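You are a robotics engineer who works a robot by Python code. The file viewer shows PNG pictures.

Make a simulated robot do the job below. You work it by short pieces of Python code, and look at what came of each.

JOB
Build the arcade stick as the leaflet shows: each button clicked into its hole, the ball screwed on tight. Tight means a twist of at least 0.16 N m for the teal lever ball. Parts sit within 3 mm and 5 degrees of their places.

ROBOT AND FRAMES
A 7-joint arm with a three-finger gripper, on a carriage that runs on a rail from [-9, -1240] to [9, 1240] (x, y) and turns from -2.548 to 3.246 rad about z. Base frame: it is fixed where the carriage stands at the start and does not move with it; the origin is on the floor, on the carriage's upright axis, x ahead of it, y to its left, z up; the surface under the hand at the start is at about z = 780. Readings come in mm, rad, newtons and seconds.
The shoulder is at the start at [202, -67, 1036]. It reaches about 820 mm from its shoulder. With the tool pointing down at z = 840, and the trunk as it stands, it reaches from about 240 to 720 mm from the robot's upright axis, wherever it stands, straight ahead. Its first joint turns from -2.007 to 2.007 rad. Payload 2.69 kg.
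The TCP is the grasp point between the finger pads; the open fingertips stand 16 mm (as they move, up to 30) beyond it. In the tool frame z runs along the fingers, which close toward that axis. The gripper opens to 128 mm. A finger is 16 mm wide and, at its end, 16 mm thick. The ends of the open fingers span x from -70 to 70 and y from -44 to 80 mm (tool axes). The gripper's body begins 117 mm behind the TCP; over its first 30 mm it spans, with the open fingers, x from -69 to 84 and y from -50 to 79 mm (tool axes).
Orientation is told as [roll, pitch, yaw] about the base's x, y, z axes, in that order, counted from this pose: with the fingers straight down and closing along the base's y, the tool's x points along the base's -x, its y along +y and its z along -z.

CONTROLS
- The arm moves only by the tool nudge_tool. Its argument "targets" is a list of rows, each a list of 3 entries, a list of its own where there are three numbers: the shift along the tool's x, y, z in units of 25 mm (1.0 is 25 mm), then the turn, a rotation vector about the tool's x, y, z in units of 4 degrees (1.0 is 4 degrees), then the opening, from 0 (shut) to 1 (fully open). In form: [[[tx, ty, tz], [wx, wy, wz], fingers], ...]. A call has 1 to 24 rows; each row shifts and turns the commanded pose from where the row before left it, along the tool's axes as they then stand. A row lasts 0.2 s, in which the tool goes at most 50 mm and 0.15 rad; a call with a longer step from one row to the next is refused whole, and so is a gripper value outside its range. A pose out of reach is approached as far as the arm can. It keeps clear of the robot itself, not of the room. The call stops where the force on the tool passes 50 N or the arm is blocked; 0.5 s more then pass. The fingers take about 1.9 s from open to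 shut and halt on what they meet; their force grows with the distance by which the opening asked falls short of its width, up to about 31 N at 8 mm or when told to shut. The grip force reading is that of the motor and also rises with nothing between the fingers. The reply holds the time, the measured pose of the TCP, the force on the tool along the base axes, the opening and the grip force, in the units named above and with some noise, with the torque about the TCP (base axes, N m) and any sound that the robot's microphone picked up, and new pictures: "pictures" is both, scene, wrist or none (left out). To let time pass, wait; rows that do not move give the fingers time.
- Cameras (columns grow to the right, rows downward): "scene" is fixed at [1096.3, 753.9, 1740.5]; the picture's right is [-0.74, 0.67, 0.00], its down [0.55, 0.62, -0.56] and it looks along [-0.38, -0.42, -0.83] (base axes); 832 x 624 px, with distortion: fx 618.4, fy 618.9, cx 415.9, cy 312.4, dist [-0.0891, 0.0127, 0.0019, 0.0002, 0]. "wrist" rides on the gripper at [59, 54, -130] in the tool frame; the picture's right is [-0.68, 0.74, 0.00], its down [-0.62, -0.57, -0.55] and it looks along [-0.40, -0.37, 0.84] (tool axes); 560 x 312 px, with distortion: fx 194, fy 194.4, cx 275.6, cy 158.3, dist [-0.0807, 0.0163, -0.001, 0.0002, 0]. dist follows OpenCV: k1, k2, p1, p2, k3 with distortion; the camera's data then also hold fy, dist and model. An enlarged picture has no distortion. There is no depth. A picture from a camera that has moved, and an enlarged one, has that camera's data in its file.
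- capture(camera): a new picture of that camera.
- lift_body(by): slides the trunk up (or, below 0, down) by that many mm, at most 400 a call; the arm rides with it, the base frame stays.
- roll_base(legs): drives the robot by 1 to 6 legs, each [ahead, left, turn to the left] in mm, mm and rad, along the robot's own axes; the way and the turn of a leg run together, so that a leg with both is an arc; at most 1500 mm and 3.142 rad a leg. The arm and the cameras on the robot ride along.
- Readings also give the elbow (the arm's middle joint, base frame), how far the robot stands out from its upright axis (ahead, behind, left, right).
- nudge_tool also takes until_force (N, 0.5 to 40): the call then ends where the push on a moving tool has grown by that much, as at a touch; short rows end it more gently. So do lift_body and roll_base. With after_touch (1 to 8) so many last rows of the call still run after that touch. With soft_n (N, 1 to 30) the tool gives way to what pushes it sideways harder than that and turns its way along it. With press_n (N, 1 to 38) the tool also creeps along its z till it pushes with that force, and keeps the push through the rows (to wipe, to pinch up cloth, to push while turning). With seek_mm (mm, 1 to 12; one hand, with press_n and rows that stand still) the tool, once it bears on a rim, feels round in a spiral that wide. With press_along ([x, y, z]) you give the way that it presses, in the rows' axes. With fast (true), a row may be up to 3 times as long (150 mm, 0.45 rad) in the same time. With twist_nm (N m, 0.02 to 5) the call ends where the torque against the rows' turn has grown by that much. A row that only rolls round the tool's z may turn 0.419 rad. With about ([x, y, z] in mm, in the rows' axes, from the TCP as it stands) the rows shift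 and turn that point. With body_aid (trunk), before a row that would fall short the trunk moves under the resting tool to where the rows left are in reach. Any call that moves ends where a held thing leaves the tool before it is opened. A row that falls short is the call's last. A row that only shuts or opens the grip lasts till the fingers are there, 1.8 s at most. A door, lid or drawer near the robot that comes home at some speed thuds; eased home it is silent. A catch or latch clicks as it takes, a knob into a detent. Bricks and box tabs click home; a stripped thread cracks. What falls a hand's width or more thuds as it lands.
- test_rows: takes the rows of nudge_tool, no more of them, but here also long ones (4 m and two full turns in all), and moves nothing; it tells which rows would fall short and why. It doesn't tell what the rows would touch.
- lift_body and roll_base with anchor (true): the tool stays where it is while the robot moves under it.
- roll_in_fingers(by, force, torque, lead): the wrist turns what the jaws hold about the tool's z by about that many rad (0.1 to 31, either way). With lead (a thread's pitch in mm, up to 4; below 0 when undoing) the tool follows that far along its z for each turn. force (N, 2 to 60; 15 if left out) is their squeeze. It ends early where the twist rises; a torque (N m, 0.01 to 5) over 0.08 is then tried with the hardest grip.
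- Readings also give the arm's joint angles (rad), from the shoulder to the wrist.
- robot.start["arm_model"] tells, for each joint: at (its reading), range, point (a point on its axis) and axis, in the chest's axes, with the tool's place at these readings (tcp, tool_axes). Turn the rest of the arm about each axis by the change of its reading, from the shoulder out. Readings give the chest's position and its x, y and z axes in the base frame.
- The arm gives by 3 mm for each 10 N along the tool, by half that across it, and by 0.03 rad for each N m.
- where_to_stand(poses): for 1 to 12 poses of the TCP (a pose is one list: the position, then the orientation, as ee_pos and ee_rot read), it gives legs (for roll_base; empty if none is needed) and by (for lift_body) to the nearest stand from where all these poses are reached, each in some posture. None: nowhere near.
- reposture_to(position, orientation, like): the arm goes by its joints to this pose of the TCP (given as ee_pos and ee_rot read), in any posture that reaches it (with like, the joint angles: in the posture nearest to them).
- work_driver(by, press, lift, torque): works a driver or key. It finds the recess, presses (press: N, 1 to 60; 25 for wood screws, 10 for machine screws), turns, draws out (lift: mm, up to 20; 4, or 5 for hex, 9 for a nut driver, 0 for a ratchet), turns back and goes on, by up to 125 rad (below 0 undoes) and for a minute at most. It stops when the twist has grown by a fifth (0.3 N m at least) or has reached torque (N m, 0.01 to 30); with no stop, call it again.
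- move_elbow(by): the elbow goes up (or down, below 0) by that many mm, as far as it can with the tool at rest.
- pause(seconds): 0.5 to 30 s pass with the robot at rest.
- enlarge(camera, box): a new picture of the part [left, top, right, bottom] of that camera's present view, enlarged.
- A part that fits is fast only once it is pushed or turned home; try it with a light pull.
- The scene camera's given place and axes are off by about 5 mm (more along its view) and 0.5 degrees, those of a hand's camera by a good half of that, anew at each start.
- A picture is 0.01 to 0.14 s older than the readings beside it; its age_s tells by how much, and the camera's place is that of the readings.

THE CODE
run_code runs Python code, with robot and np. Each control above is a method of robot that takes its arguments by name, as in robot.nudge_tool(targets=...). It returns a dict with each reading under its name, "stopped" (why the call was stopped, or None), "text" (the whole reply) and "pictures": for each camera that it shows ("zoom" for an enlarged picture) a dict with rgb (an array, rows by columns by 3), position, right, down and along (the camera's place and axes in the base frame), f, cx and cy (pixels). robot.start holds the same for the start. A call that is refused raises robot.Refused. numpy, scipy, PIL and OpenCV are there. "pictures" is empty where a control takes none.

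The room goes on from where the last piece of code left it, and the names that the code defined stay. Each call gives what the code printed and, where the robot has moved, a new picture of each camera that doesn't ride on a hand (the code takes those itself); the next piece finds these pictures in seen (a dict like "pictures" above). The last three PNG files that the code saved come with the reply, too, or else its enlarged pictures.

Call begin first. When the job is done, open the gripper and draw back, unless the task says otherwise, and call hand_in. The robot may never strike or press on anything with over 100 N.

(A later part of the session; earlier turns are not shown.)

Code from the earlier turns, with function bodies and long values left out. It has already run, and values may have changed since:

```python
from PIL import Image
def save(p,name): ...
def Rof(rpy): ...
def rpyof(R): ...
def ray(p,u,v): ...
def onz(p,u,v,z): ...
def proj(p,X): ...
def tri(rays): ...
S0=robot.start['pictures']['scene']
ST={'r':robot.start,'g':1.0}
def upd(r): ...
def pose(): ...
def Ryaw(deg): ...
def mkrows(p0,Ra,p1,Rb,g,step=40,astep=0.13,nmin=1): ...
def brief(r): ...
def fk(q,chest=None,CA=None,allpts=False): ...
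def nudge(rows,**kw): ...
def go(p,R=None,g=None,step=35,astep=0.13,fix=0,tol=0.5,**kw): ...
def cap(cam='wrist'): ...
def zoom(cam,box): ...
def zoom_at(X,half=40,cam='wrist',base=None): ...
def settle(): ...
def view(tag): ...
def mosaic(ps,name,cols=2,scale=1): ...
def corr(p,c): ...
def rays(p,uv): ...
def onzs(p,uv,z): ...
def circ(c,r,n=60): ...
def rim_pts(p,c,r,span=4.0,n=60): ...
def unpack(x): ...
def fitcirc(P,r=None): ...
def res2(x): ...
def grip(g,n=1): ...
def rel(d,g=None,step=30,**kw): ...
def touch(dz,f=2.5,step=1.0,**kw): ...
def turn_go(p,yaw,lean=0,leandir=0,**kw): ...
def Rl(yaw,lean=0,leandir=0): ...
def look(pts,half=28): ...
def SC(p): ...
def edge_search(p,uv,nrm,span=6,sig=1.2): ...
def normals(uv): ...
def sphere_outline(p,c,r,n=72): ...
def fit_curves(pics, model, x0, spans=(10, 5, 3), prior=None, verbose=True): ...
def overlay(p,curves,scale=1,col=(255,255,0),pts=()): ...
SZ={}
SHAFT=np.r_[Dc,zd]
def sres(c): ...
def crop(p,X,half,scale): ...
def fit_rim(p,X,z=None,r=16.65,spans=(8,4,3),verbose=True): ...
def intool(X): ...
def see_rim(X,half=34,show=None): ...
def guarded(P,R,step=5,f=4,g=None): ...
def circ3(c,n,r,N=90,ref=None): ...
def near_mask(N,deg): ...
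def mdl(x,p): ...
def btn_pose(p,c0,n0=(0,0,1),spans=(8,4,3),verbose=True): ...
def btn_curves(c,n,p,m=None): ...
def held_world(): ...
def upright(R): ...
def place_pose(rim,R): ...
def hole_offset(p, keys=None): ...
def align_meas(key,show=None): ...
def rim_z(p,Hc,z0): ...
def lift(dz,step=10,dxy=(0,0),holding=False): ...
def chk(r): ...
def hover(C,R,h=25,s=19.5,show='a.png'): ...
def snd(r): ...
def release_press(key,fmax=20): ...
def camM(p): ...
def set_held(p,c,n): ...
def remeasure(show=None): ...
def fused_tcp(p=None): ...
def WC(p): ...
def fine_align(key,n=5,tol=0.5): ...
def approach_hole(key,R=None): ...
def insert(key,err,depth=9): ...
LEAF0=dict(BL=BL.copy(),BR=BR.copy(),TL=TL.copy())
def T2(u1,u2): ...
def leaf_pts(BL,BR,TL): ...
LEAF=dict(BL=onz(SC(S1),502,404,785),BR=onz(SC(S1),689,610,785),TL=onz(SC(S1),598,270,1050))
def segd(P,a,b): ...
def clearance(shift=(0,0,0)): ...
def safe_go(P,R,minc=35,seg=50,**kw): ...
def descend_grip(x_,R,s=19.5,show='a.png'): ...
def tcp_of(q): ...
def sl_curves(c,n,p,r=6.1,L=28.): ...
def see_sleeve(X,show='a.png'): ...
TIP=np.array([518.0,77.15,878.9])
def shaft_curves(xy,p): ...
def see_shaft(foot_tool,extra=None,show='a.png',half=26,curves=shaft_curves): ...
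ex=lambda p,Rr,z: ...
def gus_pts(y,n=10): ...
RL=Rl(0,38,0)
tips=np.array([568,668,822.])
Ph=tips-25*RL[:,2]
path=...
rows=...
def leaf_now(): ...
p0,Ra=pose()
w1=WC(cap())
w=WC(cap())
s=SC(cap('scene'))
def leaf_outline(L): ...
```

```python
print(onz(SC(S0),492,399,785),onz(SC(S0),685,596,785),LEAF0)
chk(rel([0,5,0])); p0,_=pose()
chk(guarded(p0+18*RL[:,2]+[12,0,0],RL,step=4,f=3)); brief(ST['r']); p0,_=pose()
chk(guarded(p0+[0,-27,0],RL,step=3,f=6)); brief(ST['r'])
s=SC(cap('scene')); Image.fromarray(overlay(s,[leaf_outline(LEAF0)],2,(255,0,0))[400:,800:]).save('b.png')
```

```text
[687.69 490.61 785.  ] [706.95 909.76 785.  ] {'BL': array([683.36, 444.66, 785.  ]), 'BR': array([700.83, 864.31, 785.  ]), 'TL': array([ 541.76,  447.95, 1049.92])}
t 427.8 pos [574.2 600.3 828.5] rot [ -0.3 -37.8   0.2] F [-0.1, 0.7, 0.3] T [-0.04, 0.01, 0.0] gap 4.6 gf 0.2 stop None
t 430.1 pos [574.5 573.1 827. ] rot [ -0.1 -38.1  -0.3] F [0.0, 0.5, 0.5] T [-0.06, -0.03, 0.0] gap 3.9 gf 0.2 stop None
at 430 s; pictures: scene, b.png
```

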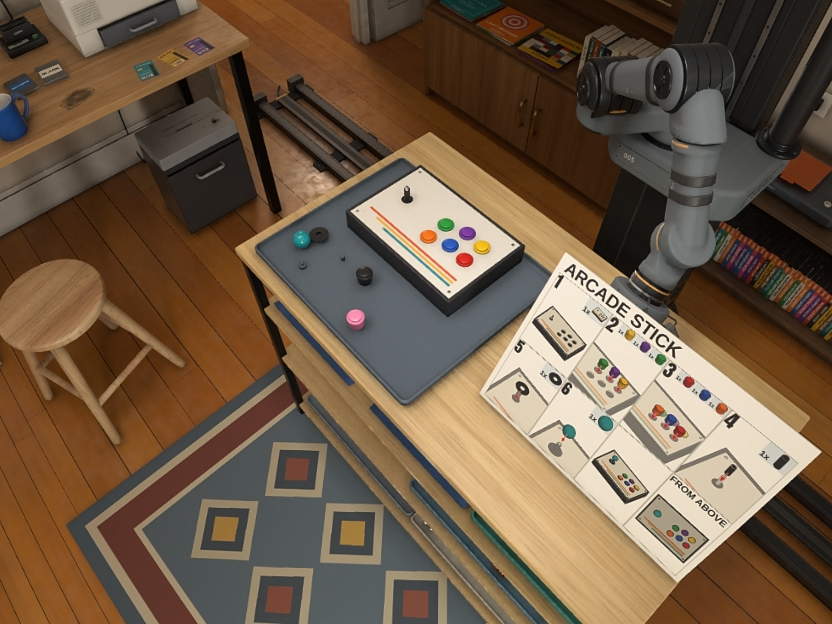

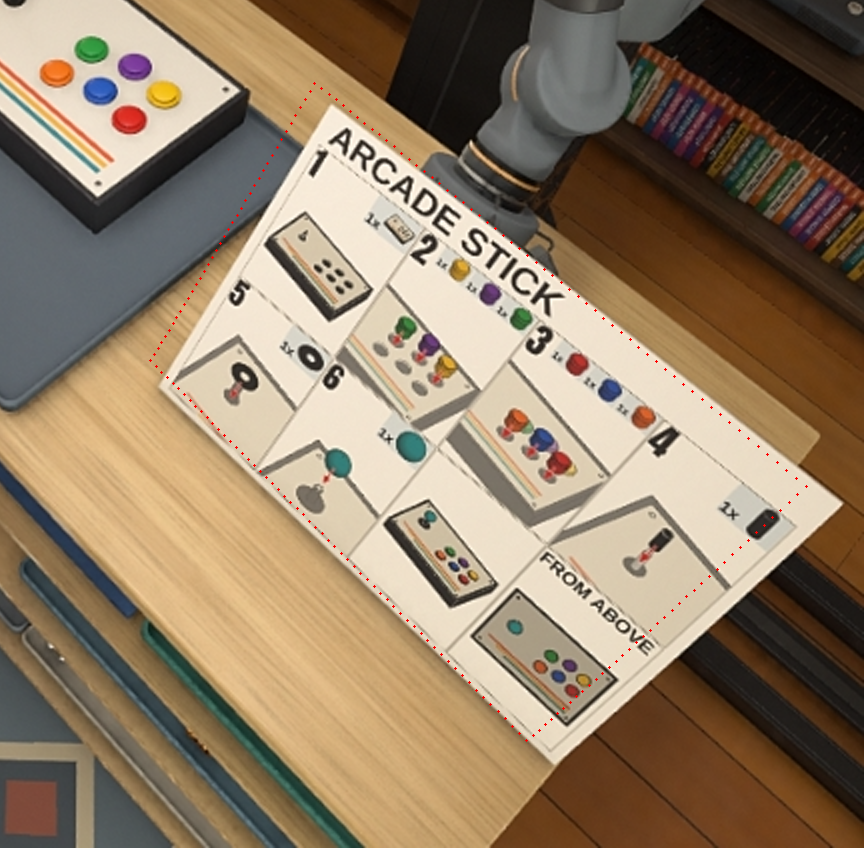

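```python
print(onz(SC(S0),480,393,785),onz(SC(S0),677,582,785))
p0,_=pose()
chk(guarded(p0+[-9,-23,0],RL,step=2.5,f=6)); brief(ST['r'])
s=SC(cap('scene')); Image.fromarray(overlay(s,[leaf_outline(LEAF0)],2,(255,0,0))[400:,800:]).save('b.png')
```

```text
[694.9  468.54 785.  ] [699.43 889.51 785.  ]
t 432.4 pos [565.3 551.  827.8] rot [ -0.3 -38.2   0.3] F [0.0, 0.3, -0.1] T [-0.06, 0.03, 0.0] gap 3.9 gf 0.0 stop None
at 432 s; pictures: scene, b.png
```

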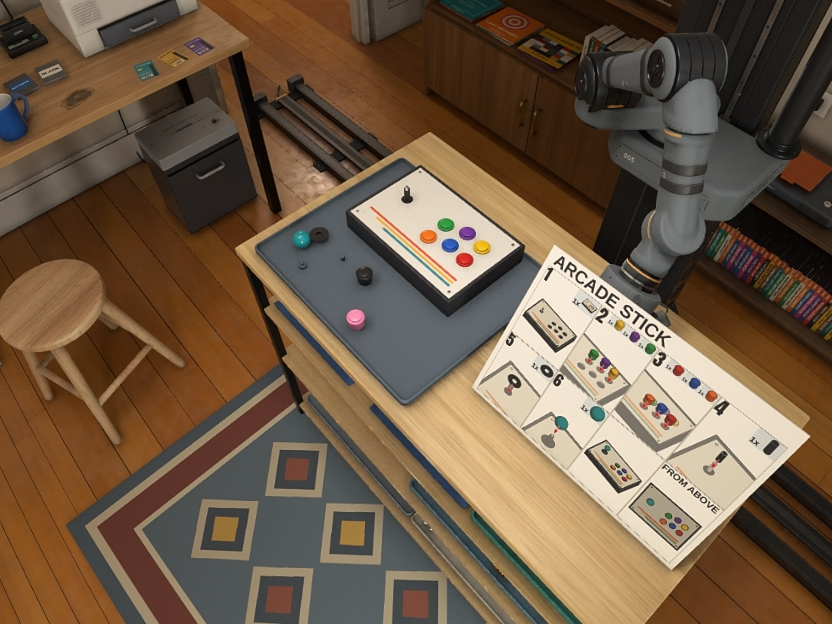

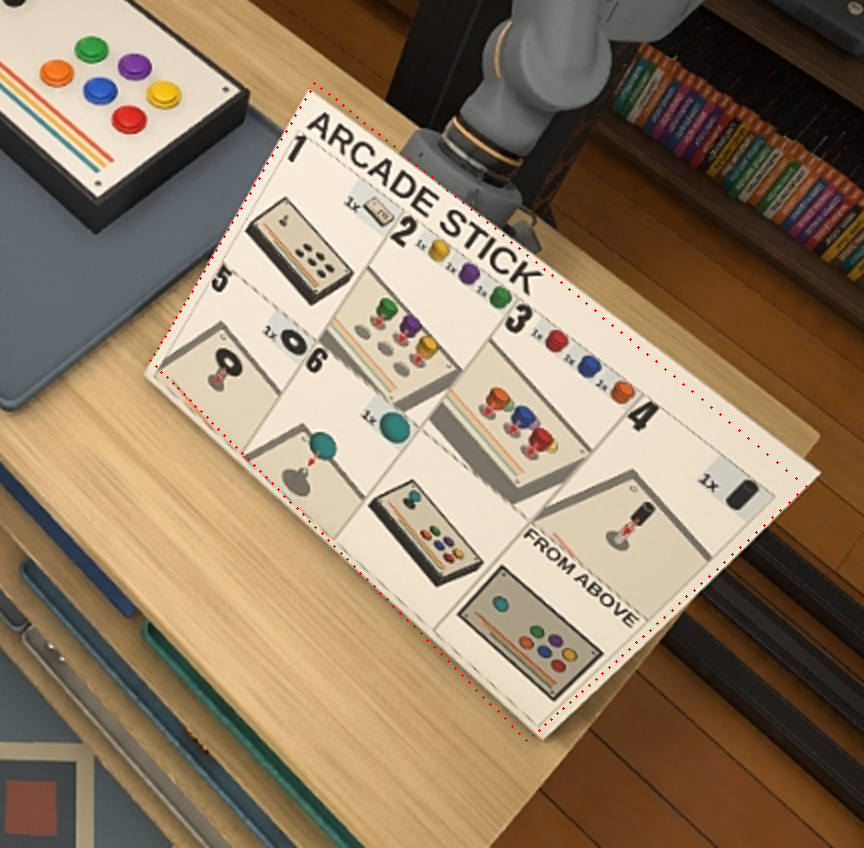

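```python
LEAF=dict(BL=onz(SC(S0),472,387,785),BR=onz(SC(S0),672,569,785),TL=onz(SC(S0),554,245,1048)); print(LEAF)
LP=np.vstack([leaf_pts(**LEAF),gus_pts(532),gus_pts(775)])
p0,_=pose()
chk(guarded(p0+[0,42,0],RL,step=5,f=3))
chk(guarded(np.array([500,595,868]),RL,step=6,f=3)); print(clearance())
safe_go([445,595,892],RL,seg=30,minc=30)
safe_go([390,595,930],Ryaw(0),seg=17,minc=35); ST['lean']=(0,0)
safe_go([390,420,950],Ryaw(0),seg=50,minc=35)
safe_go([420,250,965],Ryaw(0),seg=60,minc=35); print(ST['r']['joint angles'])
```

```text
{'BL': array([697.01, 450.93, 785.  ]), 'BR': array([689.59, 872.95, 785.  ]), 'TL': array([ 549.64,  449.25, 1048.  ])}
{'upper': 282, 'fore': 167, 'wrist': 93, 'body': 68, 'cam': 178, 'fing': 38}
[444.4 593.  891.8] {'upper': 303, 'fore': 227, 'wrist': 138, 'body': 113, 'cam': 217, 'fing': 73}
[389.4 594.5 928.8] {'upper': 282, 'fore': 169, 'wrist': 101, 'body': 76, 'cam': 188, 'fing': 131}
[390.9 420.1 951.6] {'upper': 337, 'fore': 190, 'wrist': 110, 'body': 85, 'cam': 192, 'fing': 134}
[419.5 253.5 965.7] {'upper': 383, 'fore': 253, 'wrist': 184, 'body': 159, 'cam': 213, 'fing': 208}
[0.949, -1.0, 0.052, 2.086, -0.323, 1.178, -0.269]
at 449 s; pictures: scene
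```

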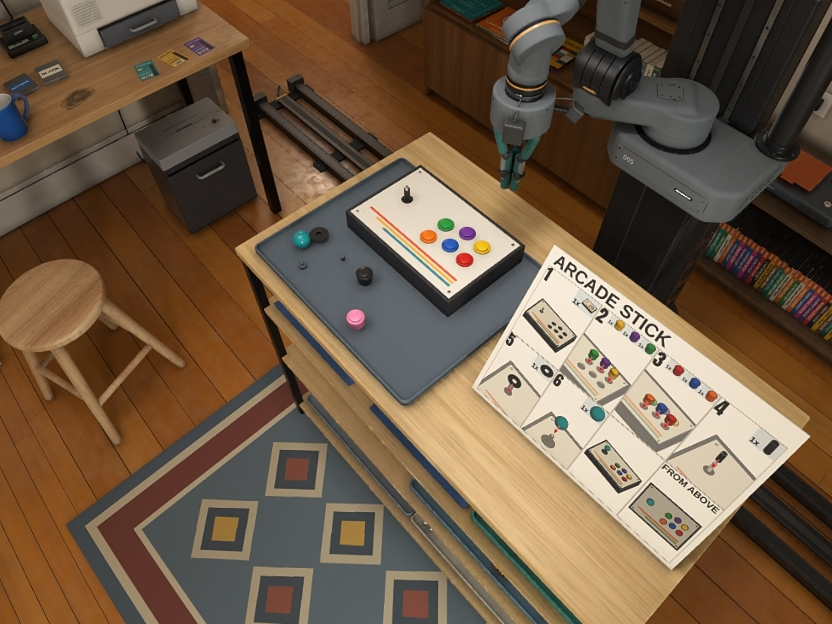

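```python
chk(go([470,240,970]))
r=upd(robot.roll_base(legs=[[-2.6,-360,0]])); brief(r); print(r['robot x, y, heading'])
WS=np.array([689.7,-2.0,798.3]); BALL=np.array([726.7,-9.3,805.2])
chk(grip(0.42))
WV=[]
for p,yaw in [([690,-2,885],79),([660,-2,875],19),([690,-2,875],-41)]:
    chk(turn_go(p,yaw)); settle(); WV.append(WC(zoom_at((WS*2+BALL)/3,30,base=WC(cap()))))
s=SC(zoom_at(WS,52,'scene',base=S0))
mosaic(WV,'a.png',1,1.6); save(crop(SC(SZ['ball']),WS+[10,0,0],100,5),'b.png')
```

```text
t 452.3 pos [ 467.6 -118.   971.8] rot [-0.4 -0.1  0. ] F [0.9, -0.8, -0.2] T [-0.04, 0.03, 0.02] gap 4.2 gf 0.1 stop None
[0.9, 9.1, 0.006]
at 463 s; pictures: scene, a.png, b.png
```

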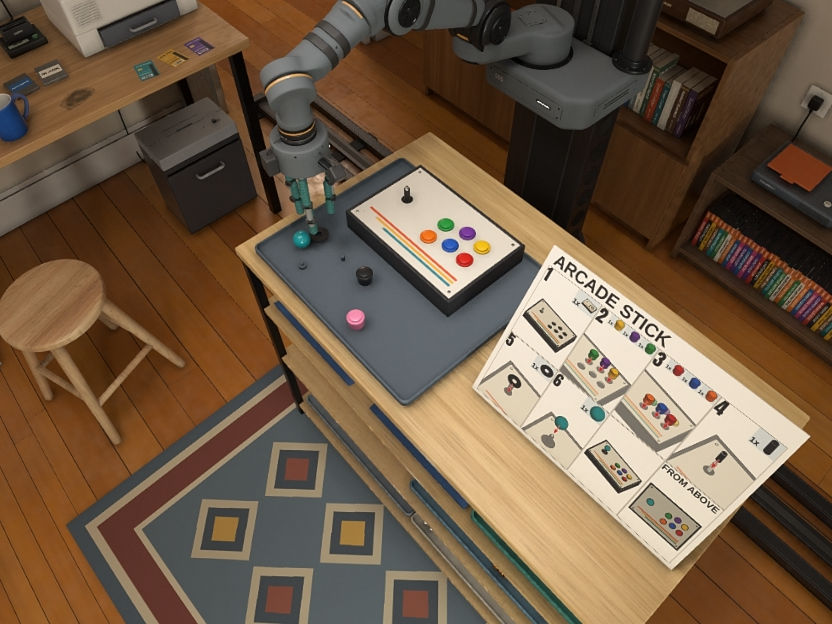

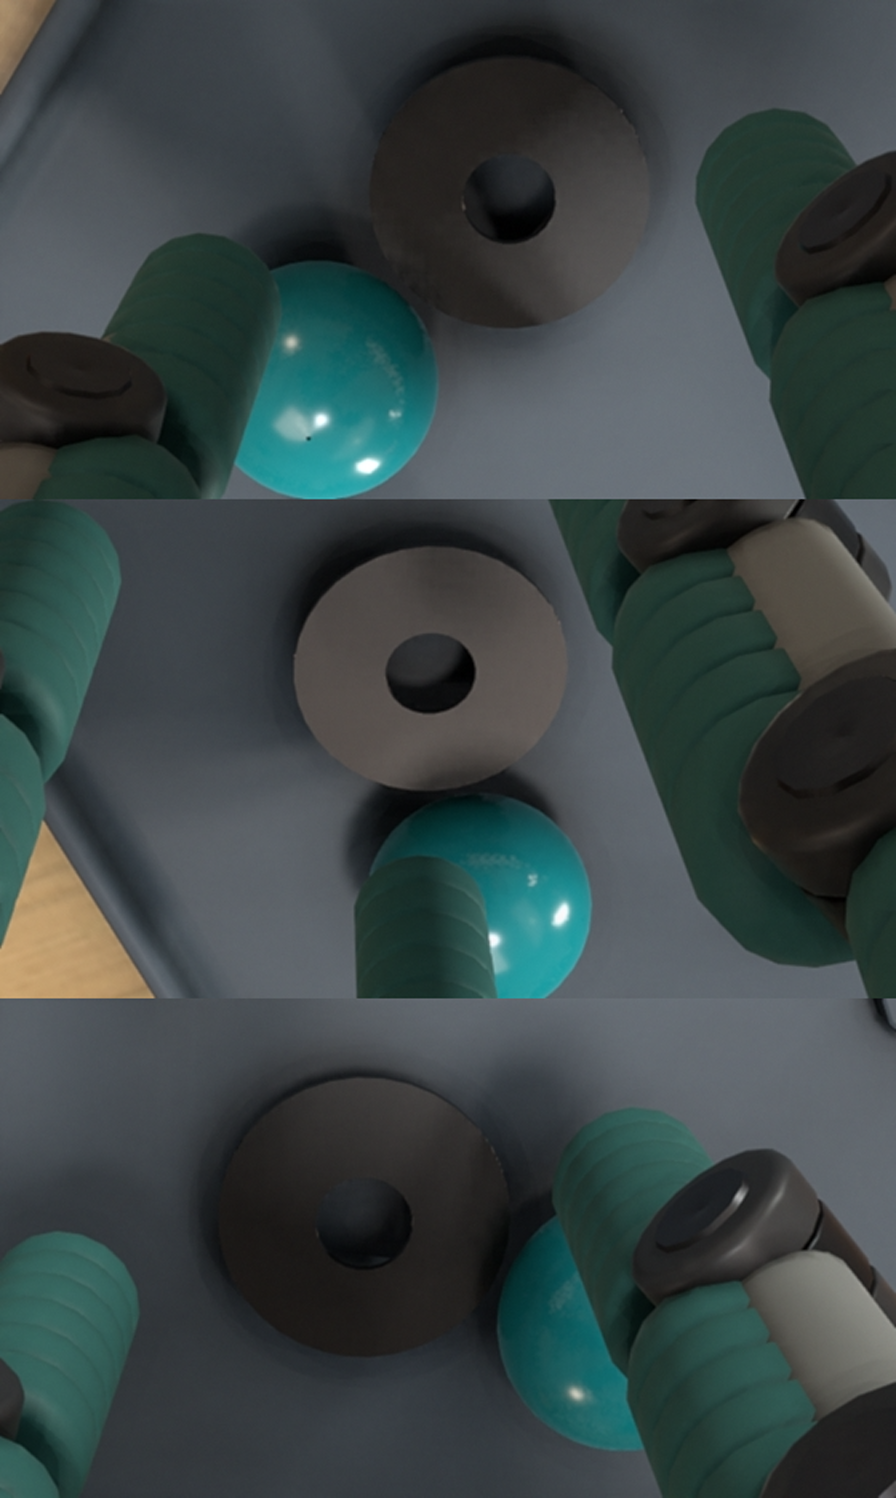

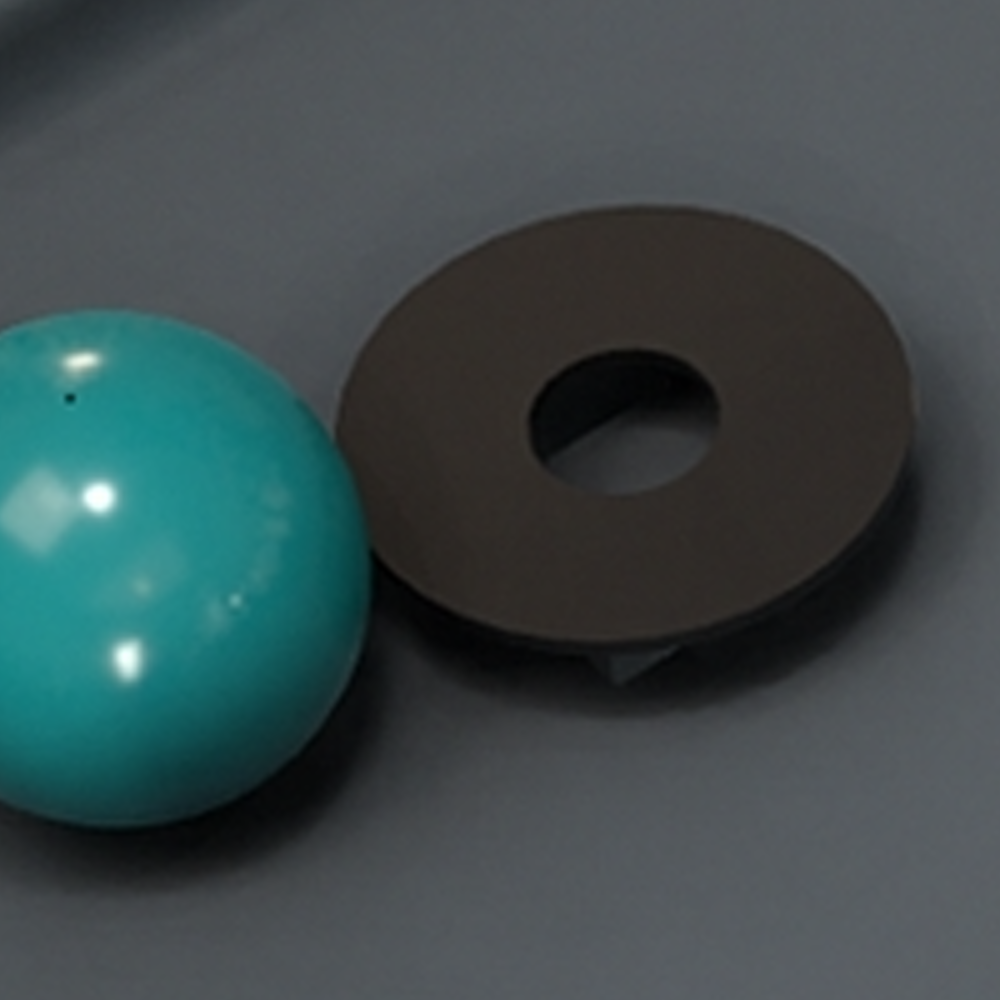

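```python
def w_curves(c,n,p):
    ref=np.array(p['position'])-c
    return [(circ3(c,n,20.1,90,ref),None),(circ3(c,n,6.65,60,ref),None)]
xw2=fit_curves(WV,lambda x,p:w_curves(x[:3],[0,0,1],p),WS,(8,4,3)); WS=xw2.copy()
def see_washer(X,show='a.png'):
    settle(); z=WC(zoom_at(X,36,base=WC(cap())))
    x=fit_curves([z],lambda x,p:w_curves(np.r_[x,X[2]],[0,0,1],p),X[:2],(8,4,3)); x=np.r_[x,X[2]]
    Image.fromarray(overlay(z,[a for a,m in w_curves(x,[0,0,1],z)],2)).save(show)
    p,Rr=tcp_of(z); print('washer',x,'minus tcp',x-p,'tilt',np.degrees(Rr[:2,2])); return x,x-p
chk(grip(0.39)); R=Ryaw(-41)
chk(guarded(np.r_[WS[:2],838],R,step=5,f=3)); x_,e=see_washer(WS)
chk(guarded(pose()[0]+[e[0],e[1],-10],R,step=2.5,f=3))
r=touch(12,f=3,step=0.5); brief(r)
x_,e=see_washer(WS,'b.png')
s=SC(zoom_at(WS,52,'scene',base=S0)); save(crop(s,WS,130,3),'c.png')
```

```text
fit [690.02  -2.26 798.57] n 428 med px 0.52
fit [690.48  -2.57] n 143 med px 0.24
washer [690.48  -2.57 798.57] minus tcp [  1.56   1.   -39.26] tilt [-0.11  0.18]
t 472.4 pos [690.1  -2.8 819. ] rot [  0.1  -0.4 -41.3] F [-0.8, -0.7, 0.1] T [-0.04, 0.02, -0.01] gap 50.0 gf 0.3 stop stopped in row 23: the force on the tool changed by as much as was asked; the commanded pose now lies on the row's line, as far along as the tool got
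fit [690.14  -3.05] n 145 med px 0.49
washer [690.14  -3.05 798.57] minus tcp [ -0.72  -1.39 -20.17] tilt [ 0.37 -0.25]
at 473 s; pictures: scene, a.png, b.png, c.png
```

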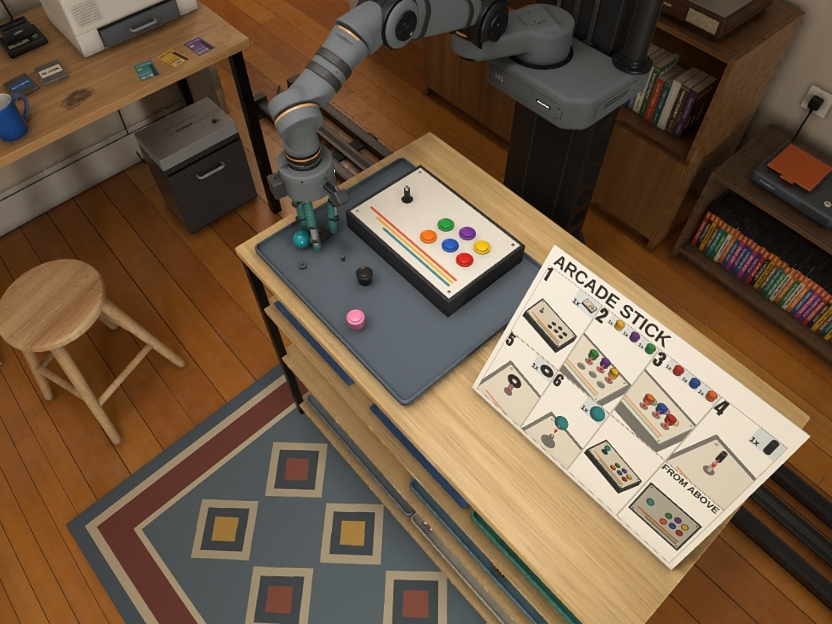

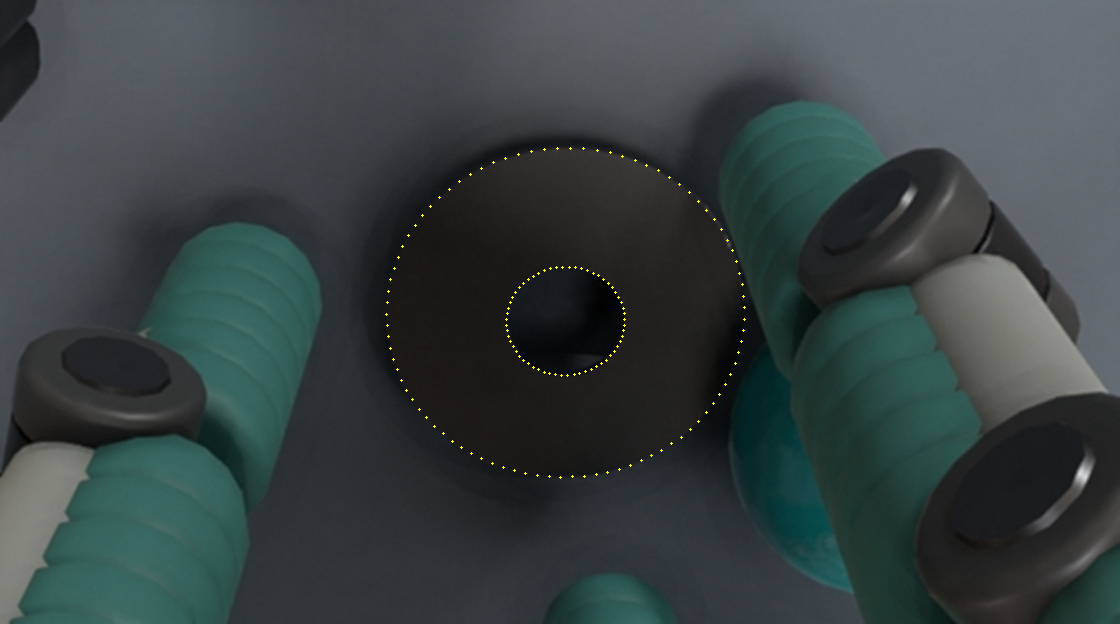

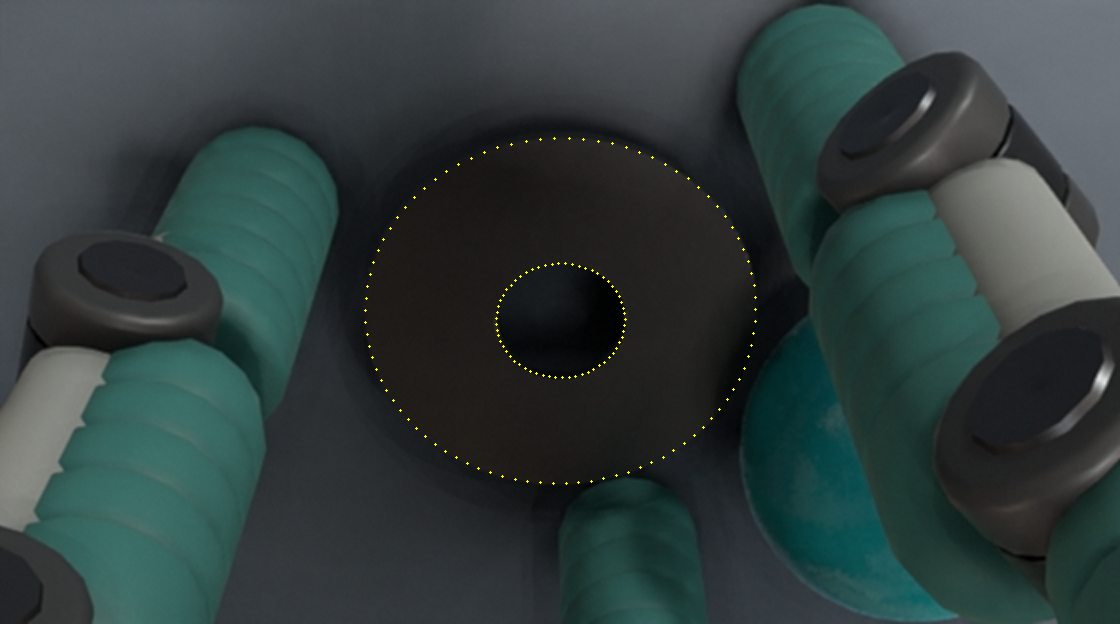

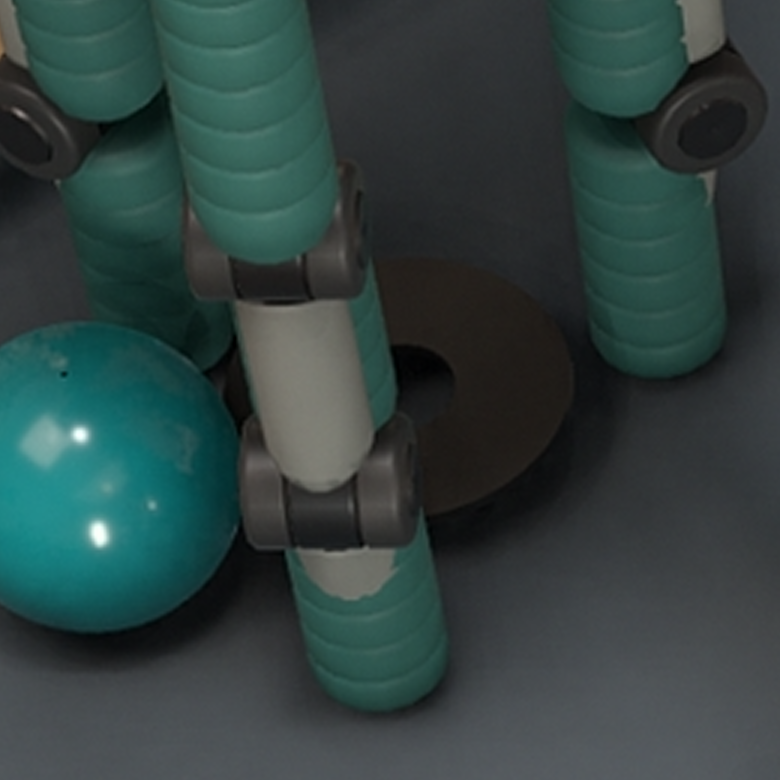

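```python
chk(rel([0,0,1.8])); chk(rel([-1.3,-1.2,0]))
x_,e=see_washer(WS,'a.png')
chk(grip(0.345)); chk(grip(0.275)); brief(settle())
def w_pose(z,c0,n0=(0,0,1),spans=(6,4,3)):
    x=fit_curves([z],lambda x,p:w_curves(x[:3],[x[3]/100,x[4]/100,1],p),[*c0,n0[0]*100,n0[1]*100],spans,verbose=False)
    n=np.array([x[3]/100,x[4]/100,1]);n/=np.linalg.norm(n); p,Rr=tcp_of(z)
    print('washer',x[:3],'tilt',np.degrees(n[:2]),'in tool',Rr.T@(x[:3]-p)); return x[:3],n,Rr.T@(x[:3]-p)
z=WC(zoom_at(WS,36,base=WC(cap()))); c,n,WT=w_pose(z,x_)
chk(rel([-1.0,0.2,1.5],step=1)); chk(rel([-4,0.8,2],step=1.5)); lift(25,step=5,dxy=(-2,0),holding=True); brief(settle())
w=WC(cap()); p,Rr=tcp_of(w); z=WC(zoom_at(p+Rr@WT,36,base=w)); c,n,WT=w_pose(z,p+Rr@WT)
Image.fromarray(overlay(z,[a for a,m in w_curves(c,n,z)]+[sphere_outline(z,BALL,17.5)],2)).save('b.png')
```

```text
fit [689.64  -2.74] n 136 med px 0.24
washer [689.64  -2.74 798.57] minus tcp [ -0.45   0.91 -21.07] tilt [ 0.38 -0.21]
t 476.8 pos [690.2  -3.8 819.4] rot [ -0.1  -0.2 -40.7] F [-0.2, -0.8, -0.2] T [-0.02, 0.02, 0.03] gap 37.4 gf 8.0 stop None
washer [690.87  -3.11 799.5 ] tilt [0.24 2.95] in tool [-0.18  0.6  20.23]
t 480.4 pos [683.3  -2.9 847.6] rot [  0.1  -0.3 -40.7] F [0.1, -0.1, 0.7] T [0.0, 0.01, -0.01] gap 37.4 gf 7.3 stop None
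washer [683.33  -2.75 826.83] tilt [-0.26 -0.03] in tool [-1.07 -0.31 21.42]
at 480 s; pictures: scene, a.png, b.png
```

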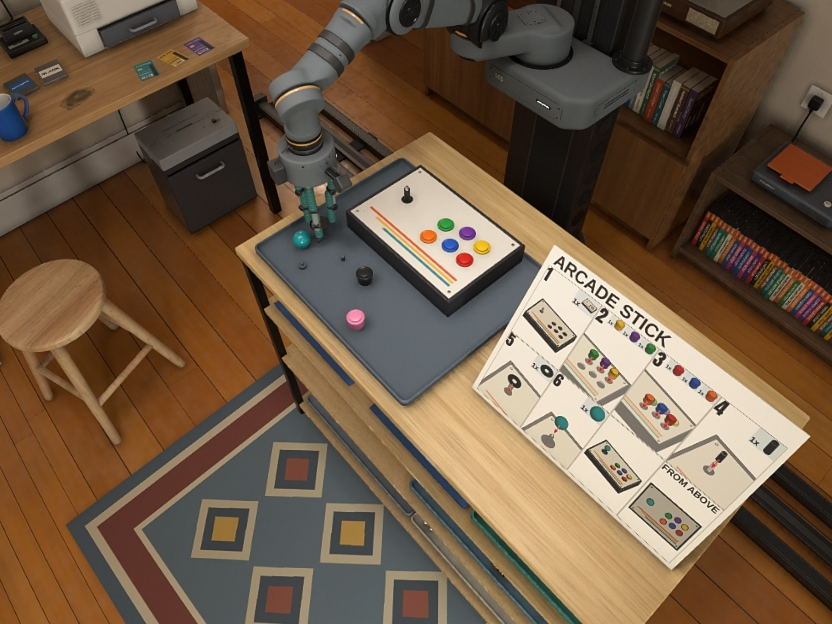

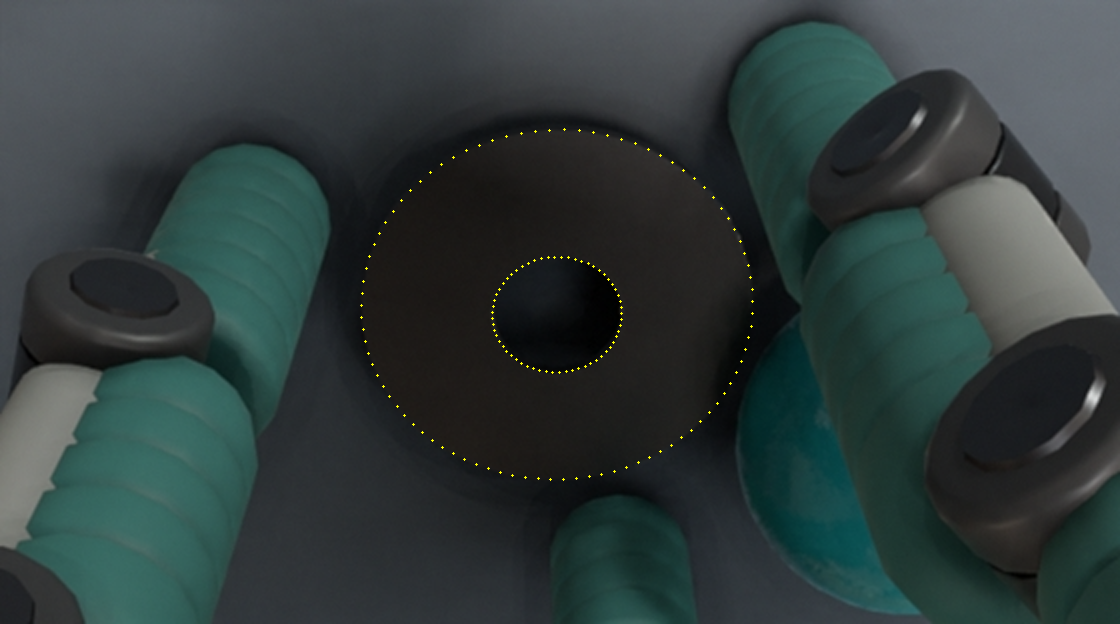

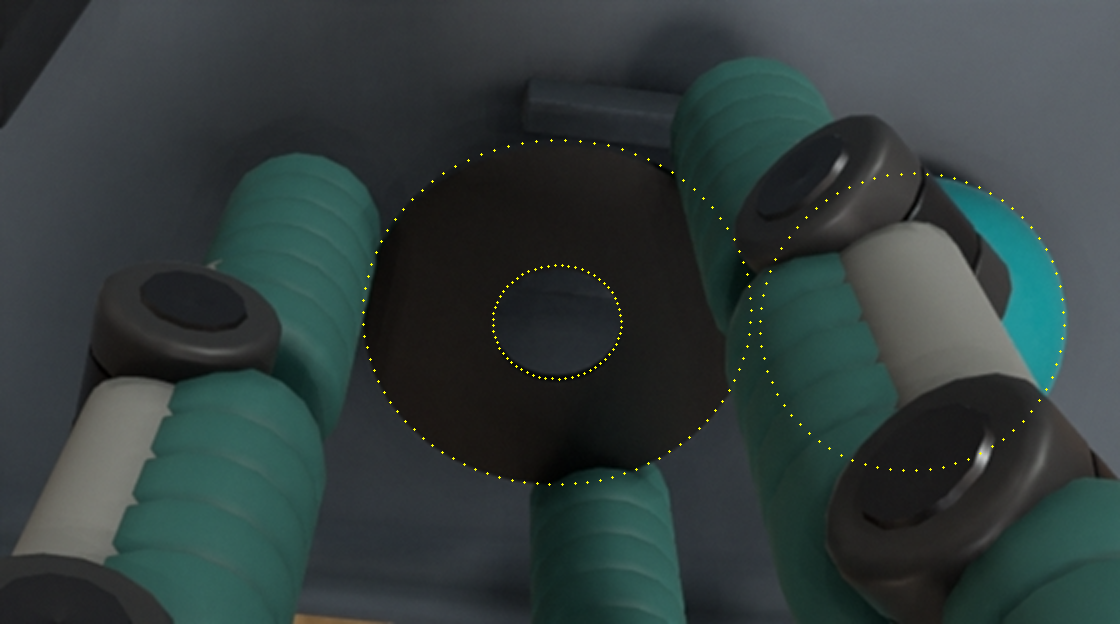

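```python
chk(go([670,10,915],R,step=20)); chk(go([560,60,940],R,step=25)); chk(go([*TIP[:2],935],R,step=12))
def washer_tool(z,s=20.3):
    p,Rr=tcp_of(z)
    x=fit_curves([z],lambda x,q:[(circ3(p+Rr@[x[0],x[1],s],-Rr[:,2],x[2],90,q['position']-p),None),(circ3(p+Rr@[x[0],x[1],s],-Rr[:,2],x[3],60,q['position']-p),None)],[-0.6,0.1,20,6.6],(5,3))
    return np.r_[x[:2],s],x[2:]
settle(); z=WC(zoom_at(pose()[0]-[0,0,20],36,base=WC(cap()))); WT,wr=washer_tool(z)
exw=lambda p,Rr,z:[circ3(p+Rr@WT,Rr[:,2],wr[1],40),circ3(p+Rr@WT,Rr[:,2],wr[0],60)]
def shaft_curves2(xy,p):
    c=np.r_[xy,842.2]; ref=np.array(p['position'])-c
    return [(circ3(c,[0,0,1],11.92,90,ref),near_mask(90,85))]
e=see_shaft(WT,exw,'a.png',half=36,curves=shaft_curves2)
chk(guarded(pose()[0]+[-e[0],-e[1],-(e[2]-14)],R,step=3,f=3))
e=see_shaft(WT,exw,'b.png',half=36,curves=shaft_curves2)
```

```text
fit [-0.64  0.09 19.95  6.36] n 138 med px 0.5
fit [517.67  78.11] n 43 med px 0.01
shaft [517.67  78.11] foot - tip [ 0.78 -1.02 37.1 ] tilt [-0.14 -0.03]
fit [518.62  77.6 ] n 43 med px 0.03
shaft [518.62  77.6 ] foot - tip [-0.15  0.45 14.1 ] tilt [-0.1   0.03]
at 488 s; pictures: scene, a.png, b.png
```

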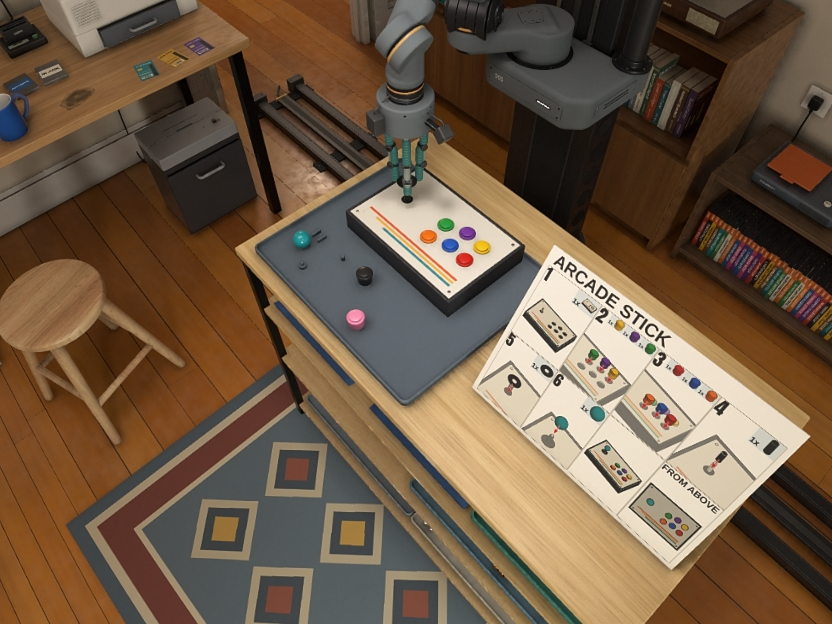

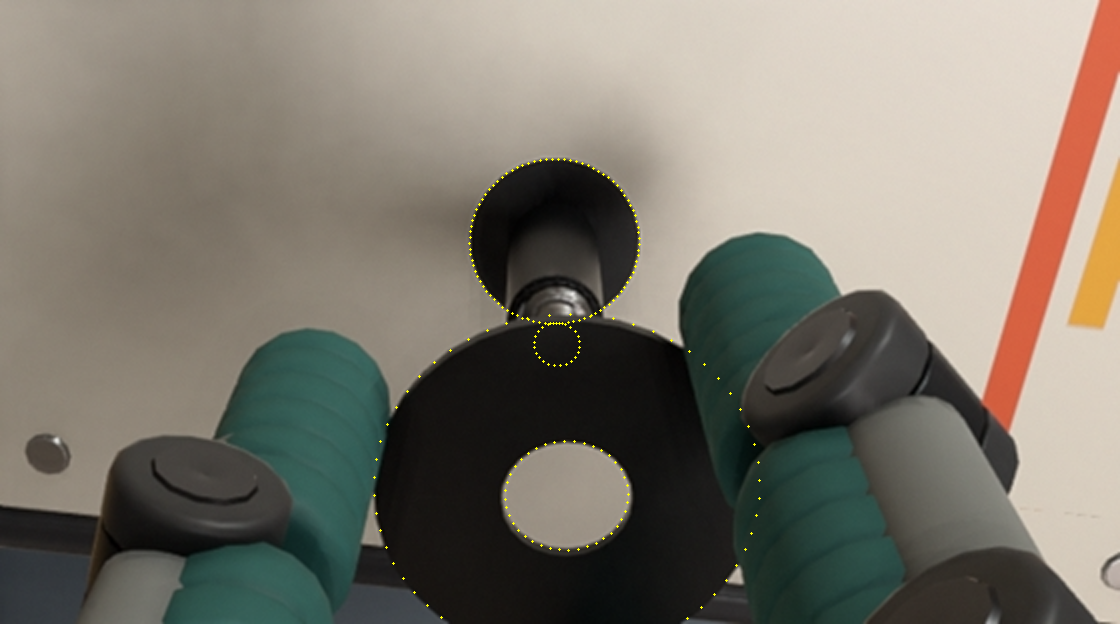

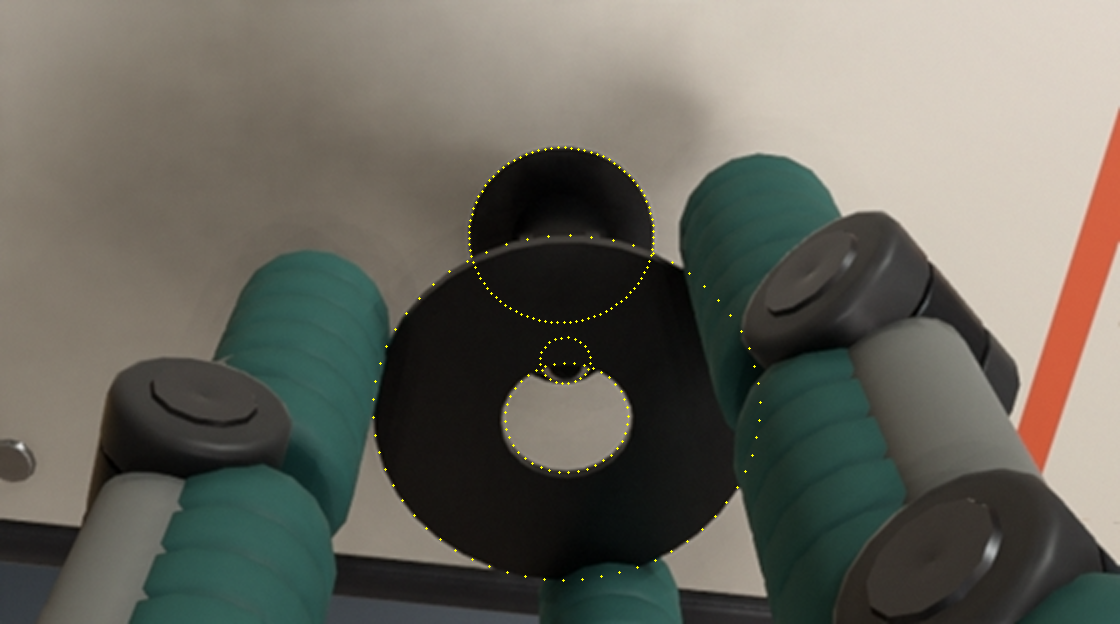

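```python
chk(guarded(pose()[0]+[0.1,-0.3,-18.5],R,step=1.5,f=2.5)); brief(settle())
z=WC(zoom_at(TIP-[0,0,6],22,base=WC(cap()))); p,Rr=tcp_of(z); print('washer top',p+Rr@WT)
im=overlay(z,[],2); im=(255*(im/255.)**0.55).astype(np.uint8); Image.fromarray(im).save('a.png')
s=SC(zoom_at(TIP,52,'scene',base=S0)); save(crop(s,TIP-[0,0,8],110,4),'c.png')
```

```text
t 491.4 pos [517.2  77.4 895.6] rot [ -0.1  -0.2 -40.6] F [-0.3, 0.2, -0.1] T [0.02, -0.01, 0.01] gap 37.4 gf 7.3 stop None
washer top [517.93  77.66 875.05]
at 491 s; pictures: scene, a.png, c.png
```

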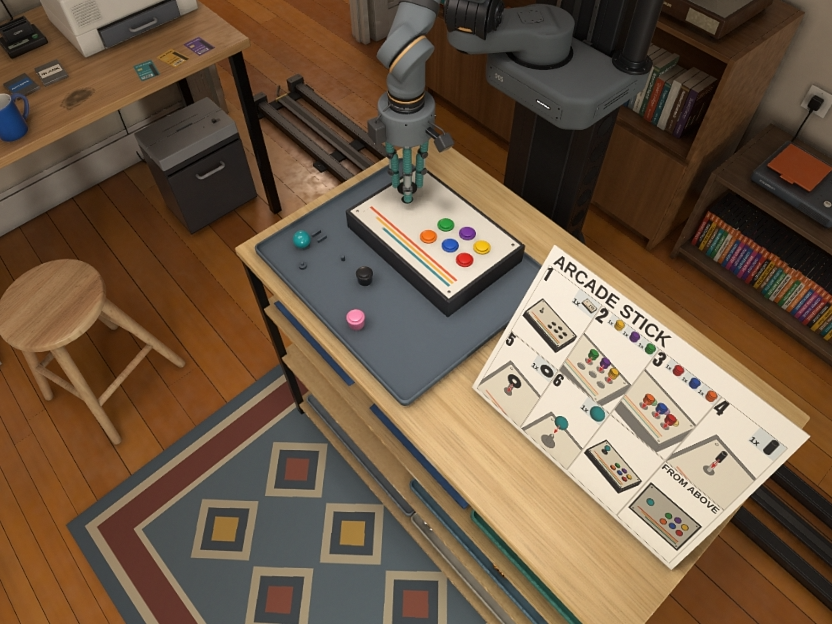

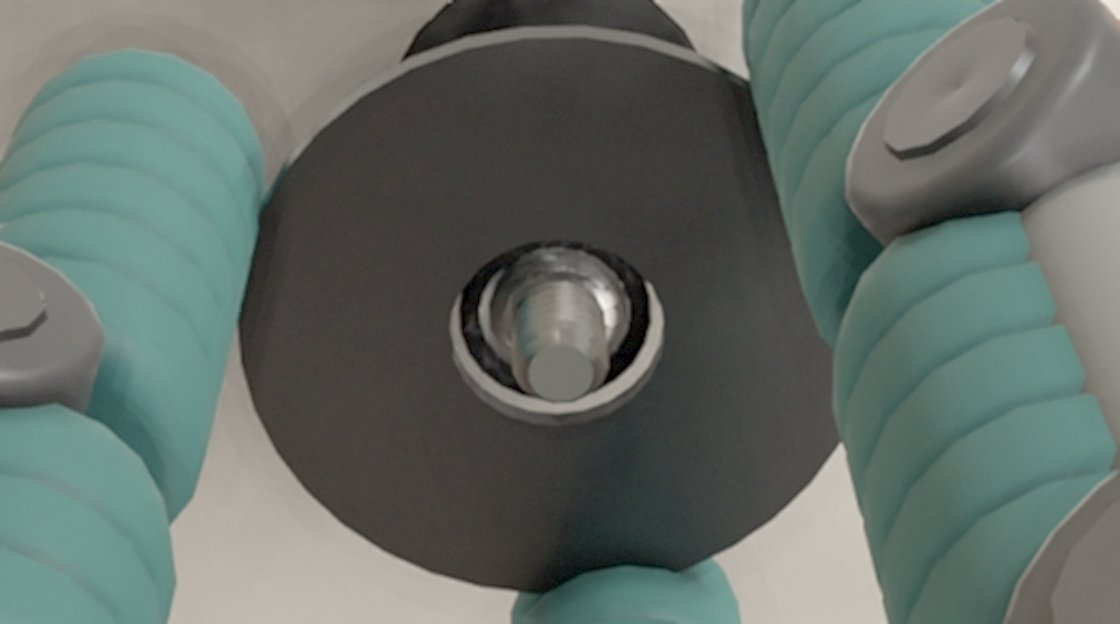

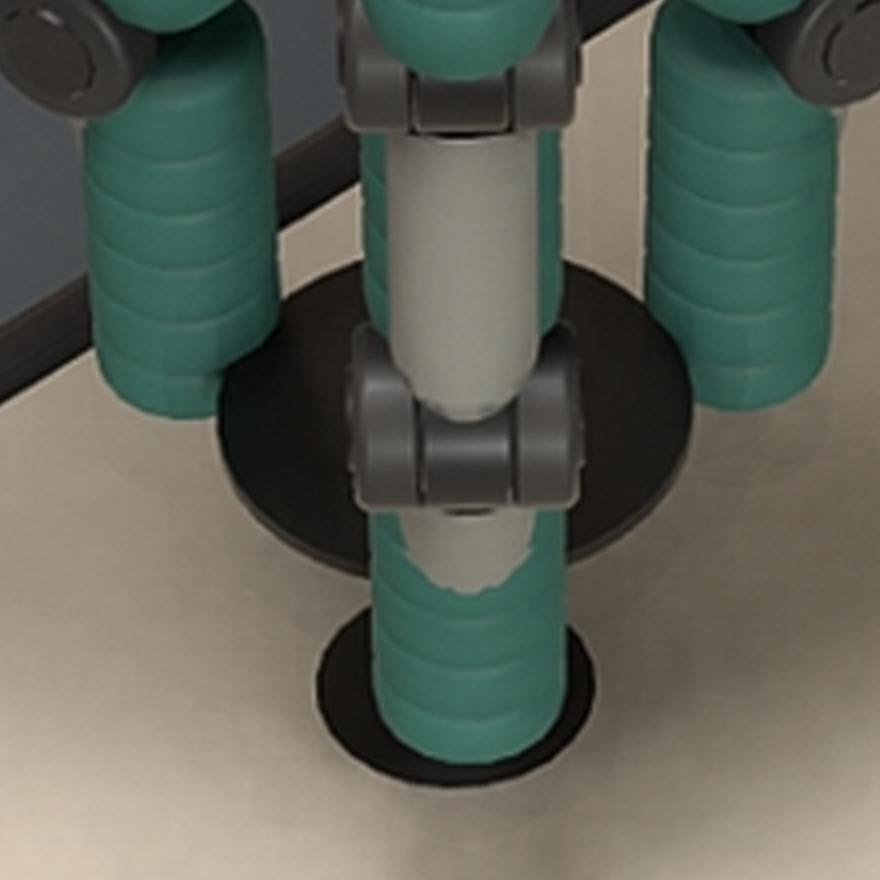

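```python
r=touch(25,f=2.5,step=0.8); brief(r); snd(r)
z=WC(zoom_at(TIP-[0,0,22],30,base=WC(cap()))); im0=overlay(z,[],2)
if pose()[0][2]<876:
    rel([0,0,1.0]); chk(grip(0.38)); lift(62); brief(settle())
    z=WC(zoom_at(TIP-[0,0,30],30,base=WC(cap()))); 
    mosaic([im0,overlay(z,[circ(SHAFT+[0,0,1.5],20)],2)],'a.png',1)
    chk(go([640,20,930],R))
    s=SC(zoom_at(TIP,52,'scene',base=S0)); save(crop(s,TIP-[0,0,22],90,5),'c.png')
else: Image.fromarray(im0).save('a.png')
```

```text
t 492.7 pos [518.5  78.2 892. ] rot [ -0.1  -0.3 -40.6] F [0.5, 1.0, 1.0] T [0.0, -0.01, 0.02] gap 37.4 gf 7.1 stop stopped in row 4: the force on the tool changed by as much as was asked; the commanded pose now lies on the row's line, as far along as the tool got
at 493 s; pictures: scene, a.png
```

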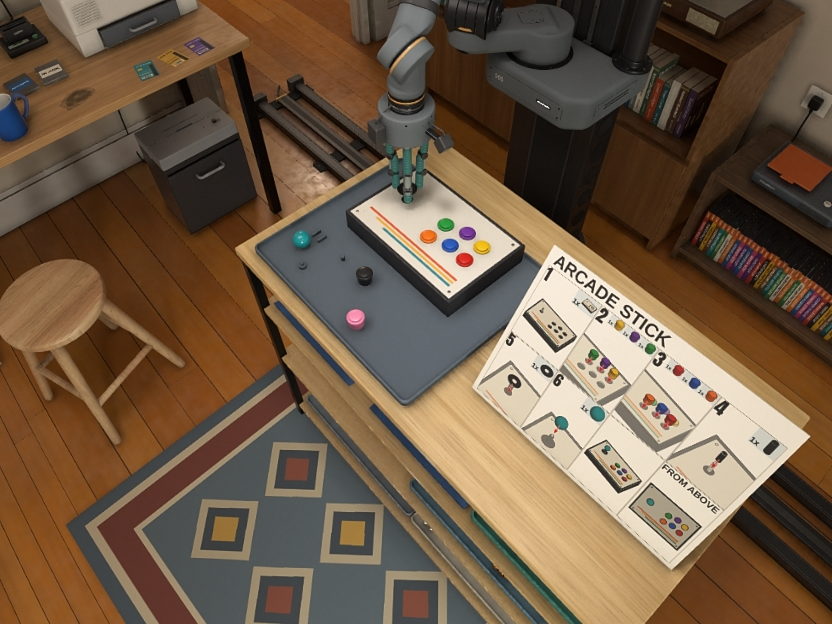

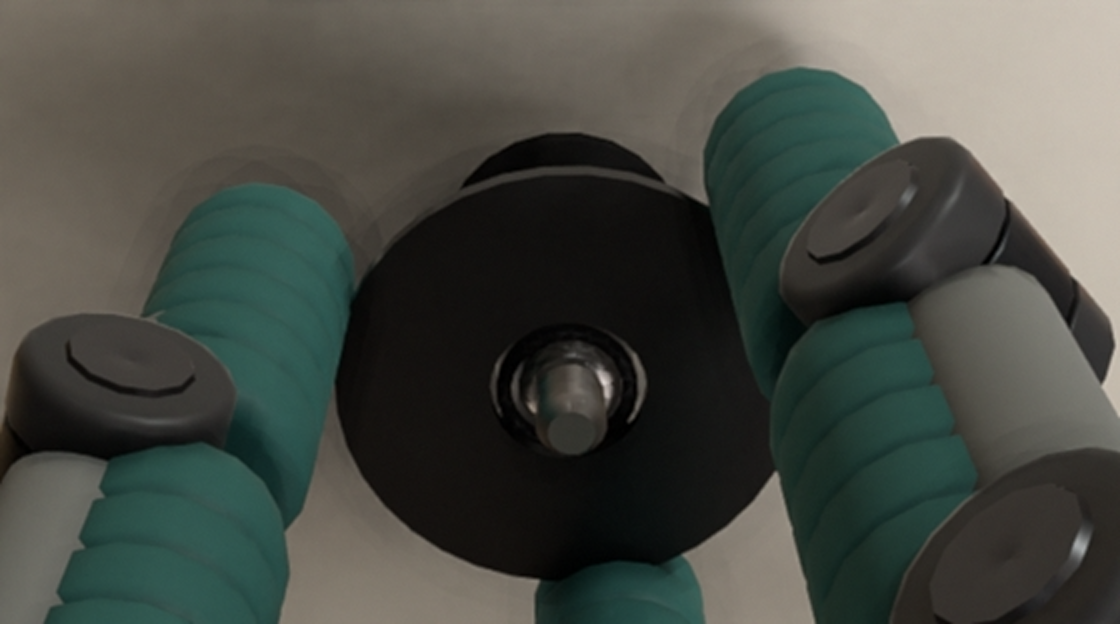

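```python
def gam(z,s=2,g=0.5): return (255*(overlay(z,[],s)/255.)**g).astype(np.uint8)
za=WC(zoom_at(TIP-[0,0,7],16,base=WC(cap())))
chk(rel([0,0,1.2])); chk(rel([0.1,-0.8,0])); brief(settle())
zb=WC(zoom_at(TIP-[0,0,7],16,base=WC(cap())))
r=touch(8,f=2.5,step=0.5); brief(r)
zc=WC(zoom_at(TIP-[0,0,7],16,base=WC(cap())))
mosaic([gam(z_,3)[218:718,590:1090] for z_ in (za,zb,zc)],'a.png',3)
```

```text
t 494.3 pos [518.   77.6 895.2] rot [ -0.1  -0.2 -40.6] F [-0.2, -0.2, -0.1] T [-0.04, -0.01, 0.0] gap 37.4 gf 7.8 stop None
t 496.1 pos [517.6  78.6 893.2] rot [ -0.1  -0.2 -40.6] F [0.4, 0.8, -0.4] T [-0.02, 0.02, -0.01] gap 37.4 gf 7.3 stop stopped in row 6: the force on the tool changed by as much as was asked; the commanded pose now lies on the row's line, as far along as the tool got
at 496 s; pictures: scene, a.png
```

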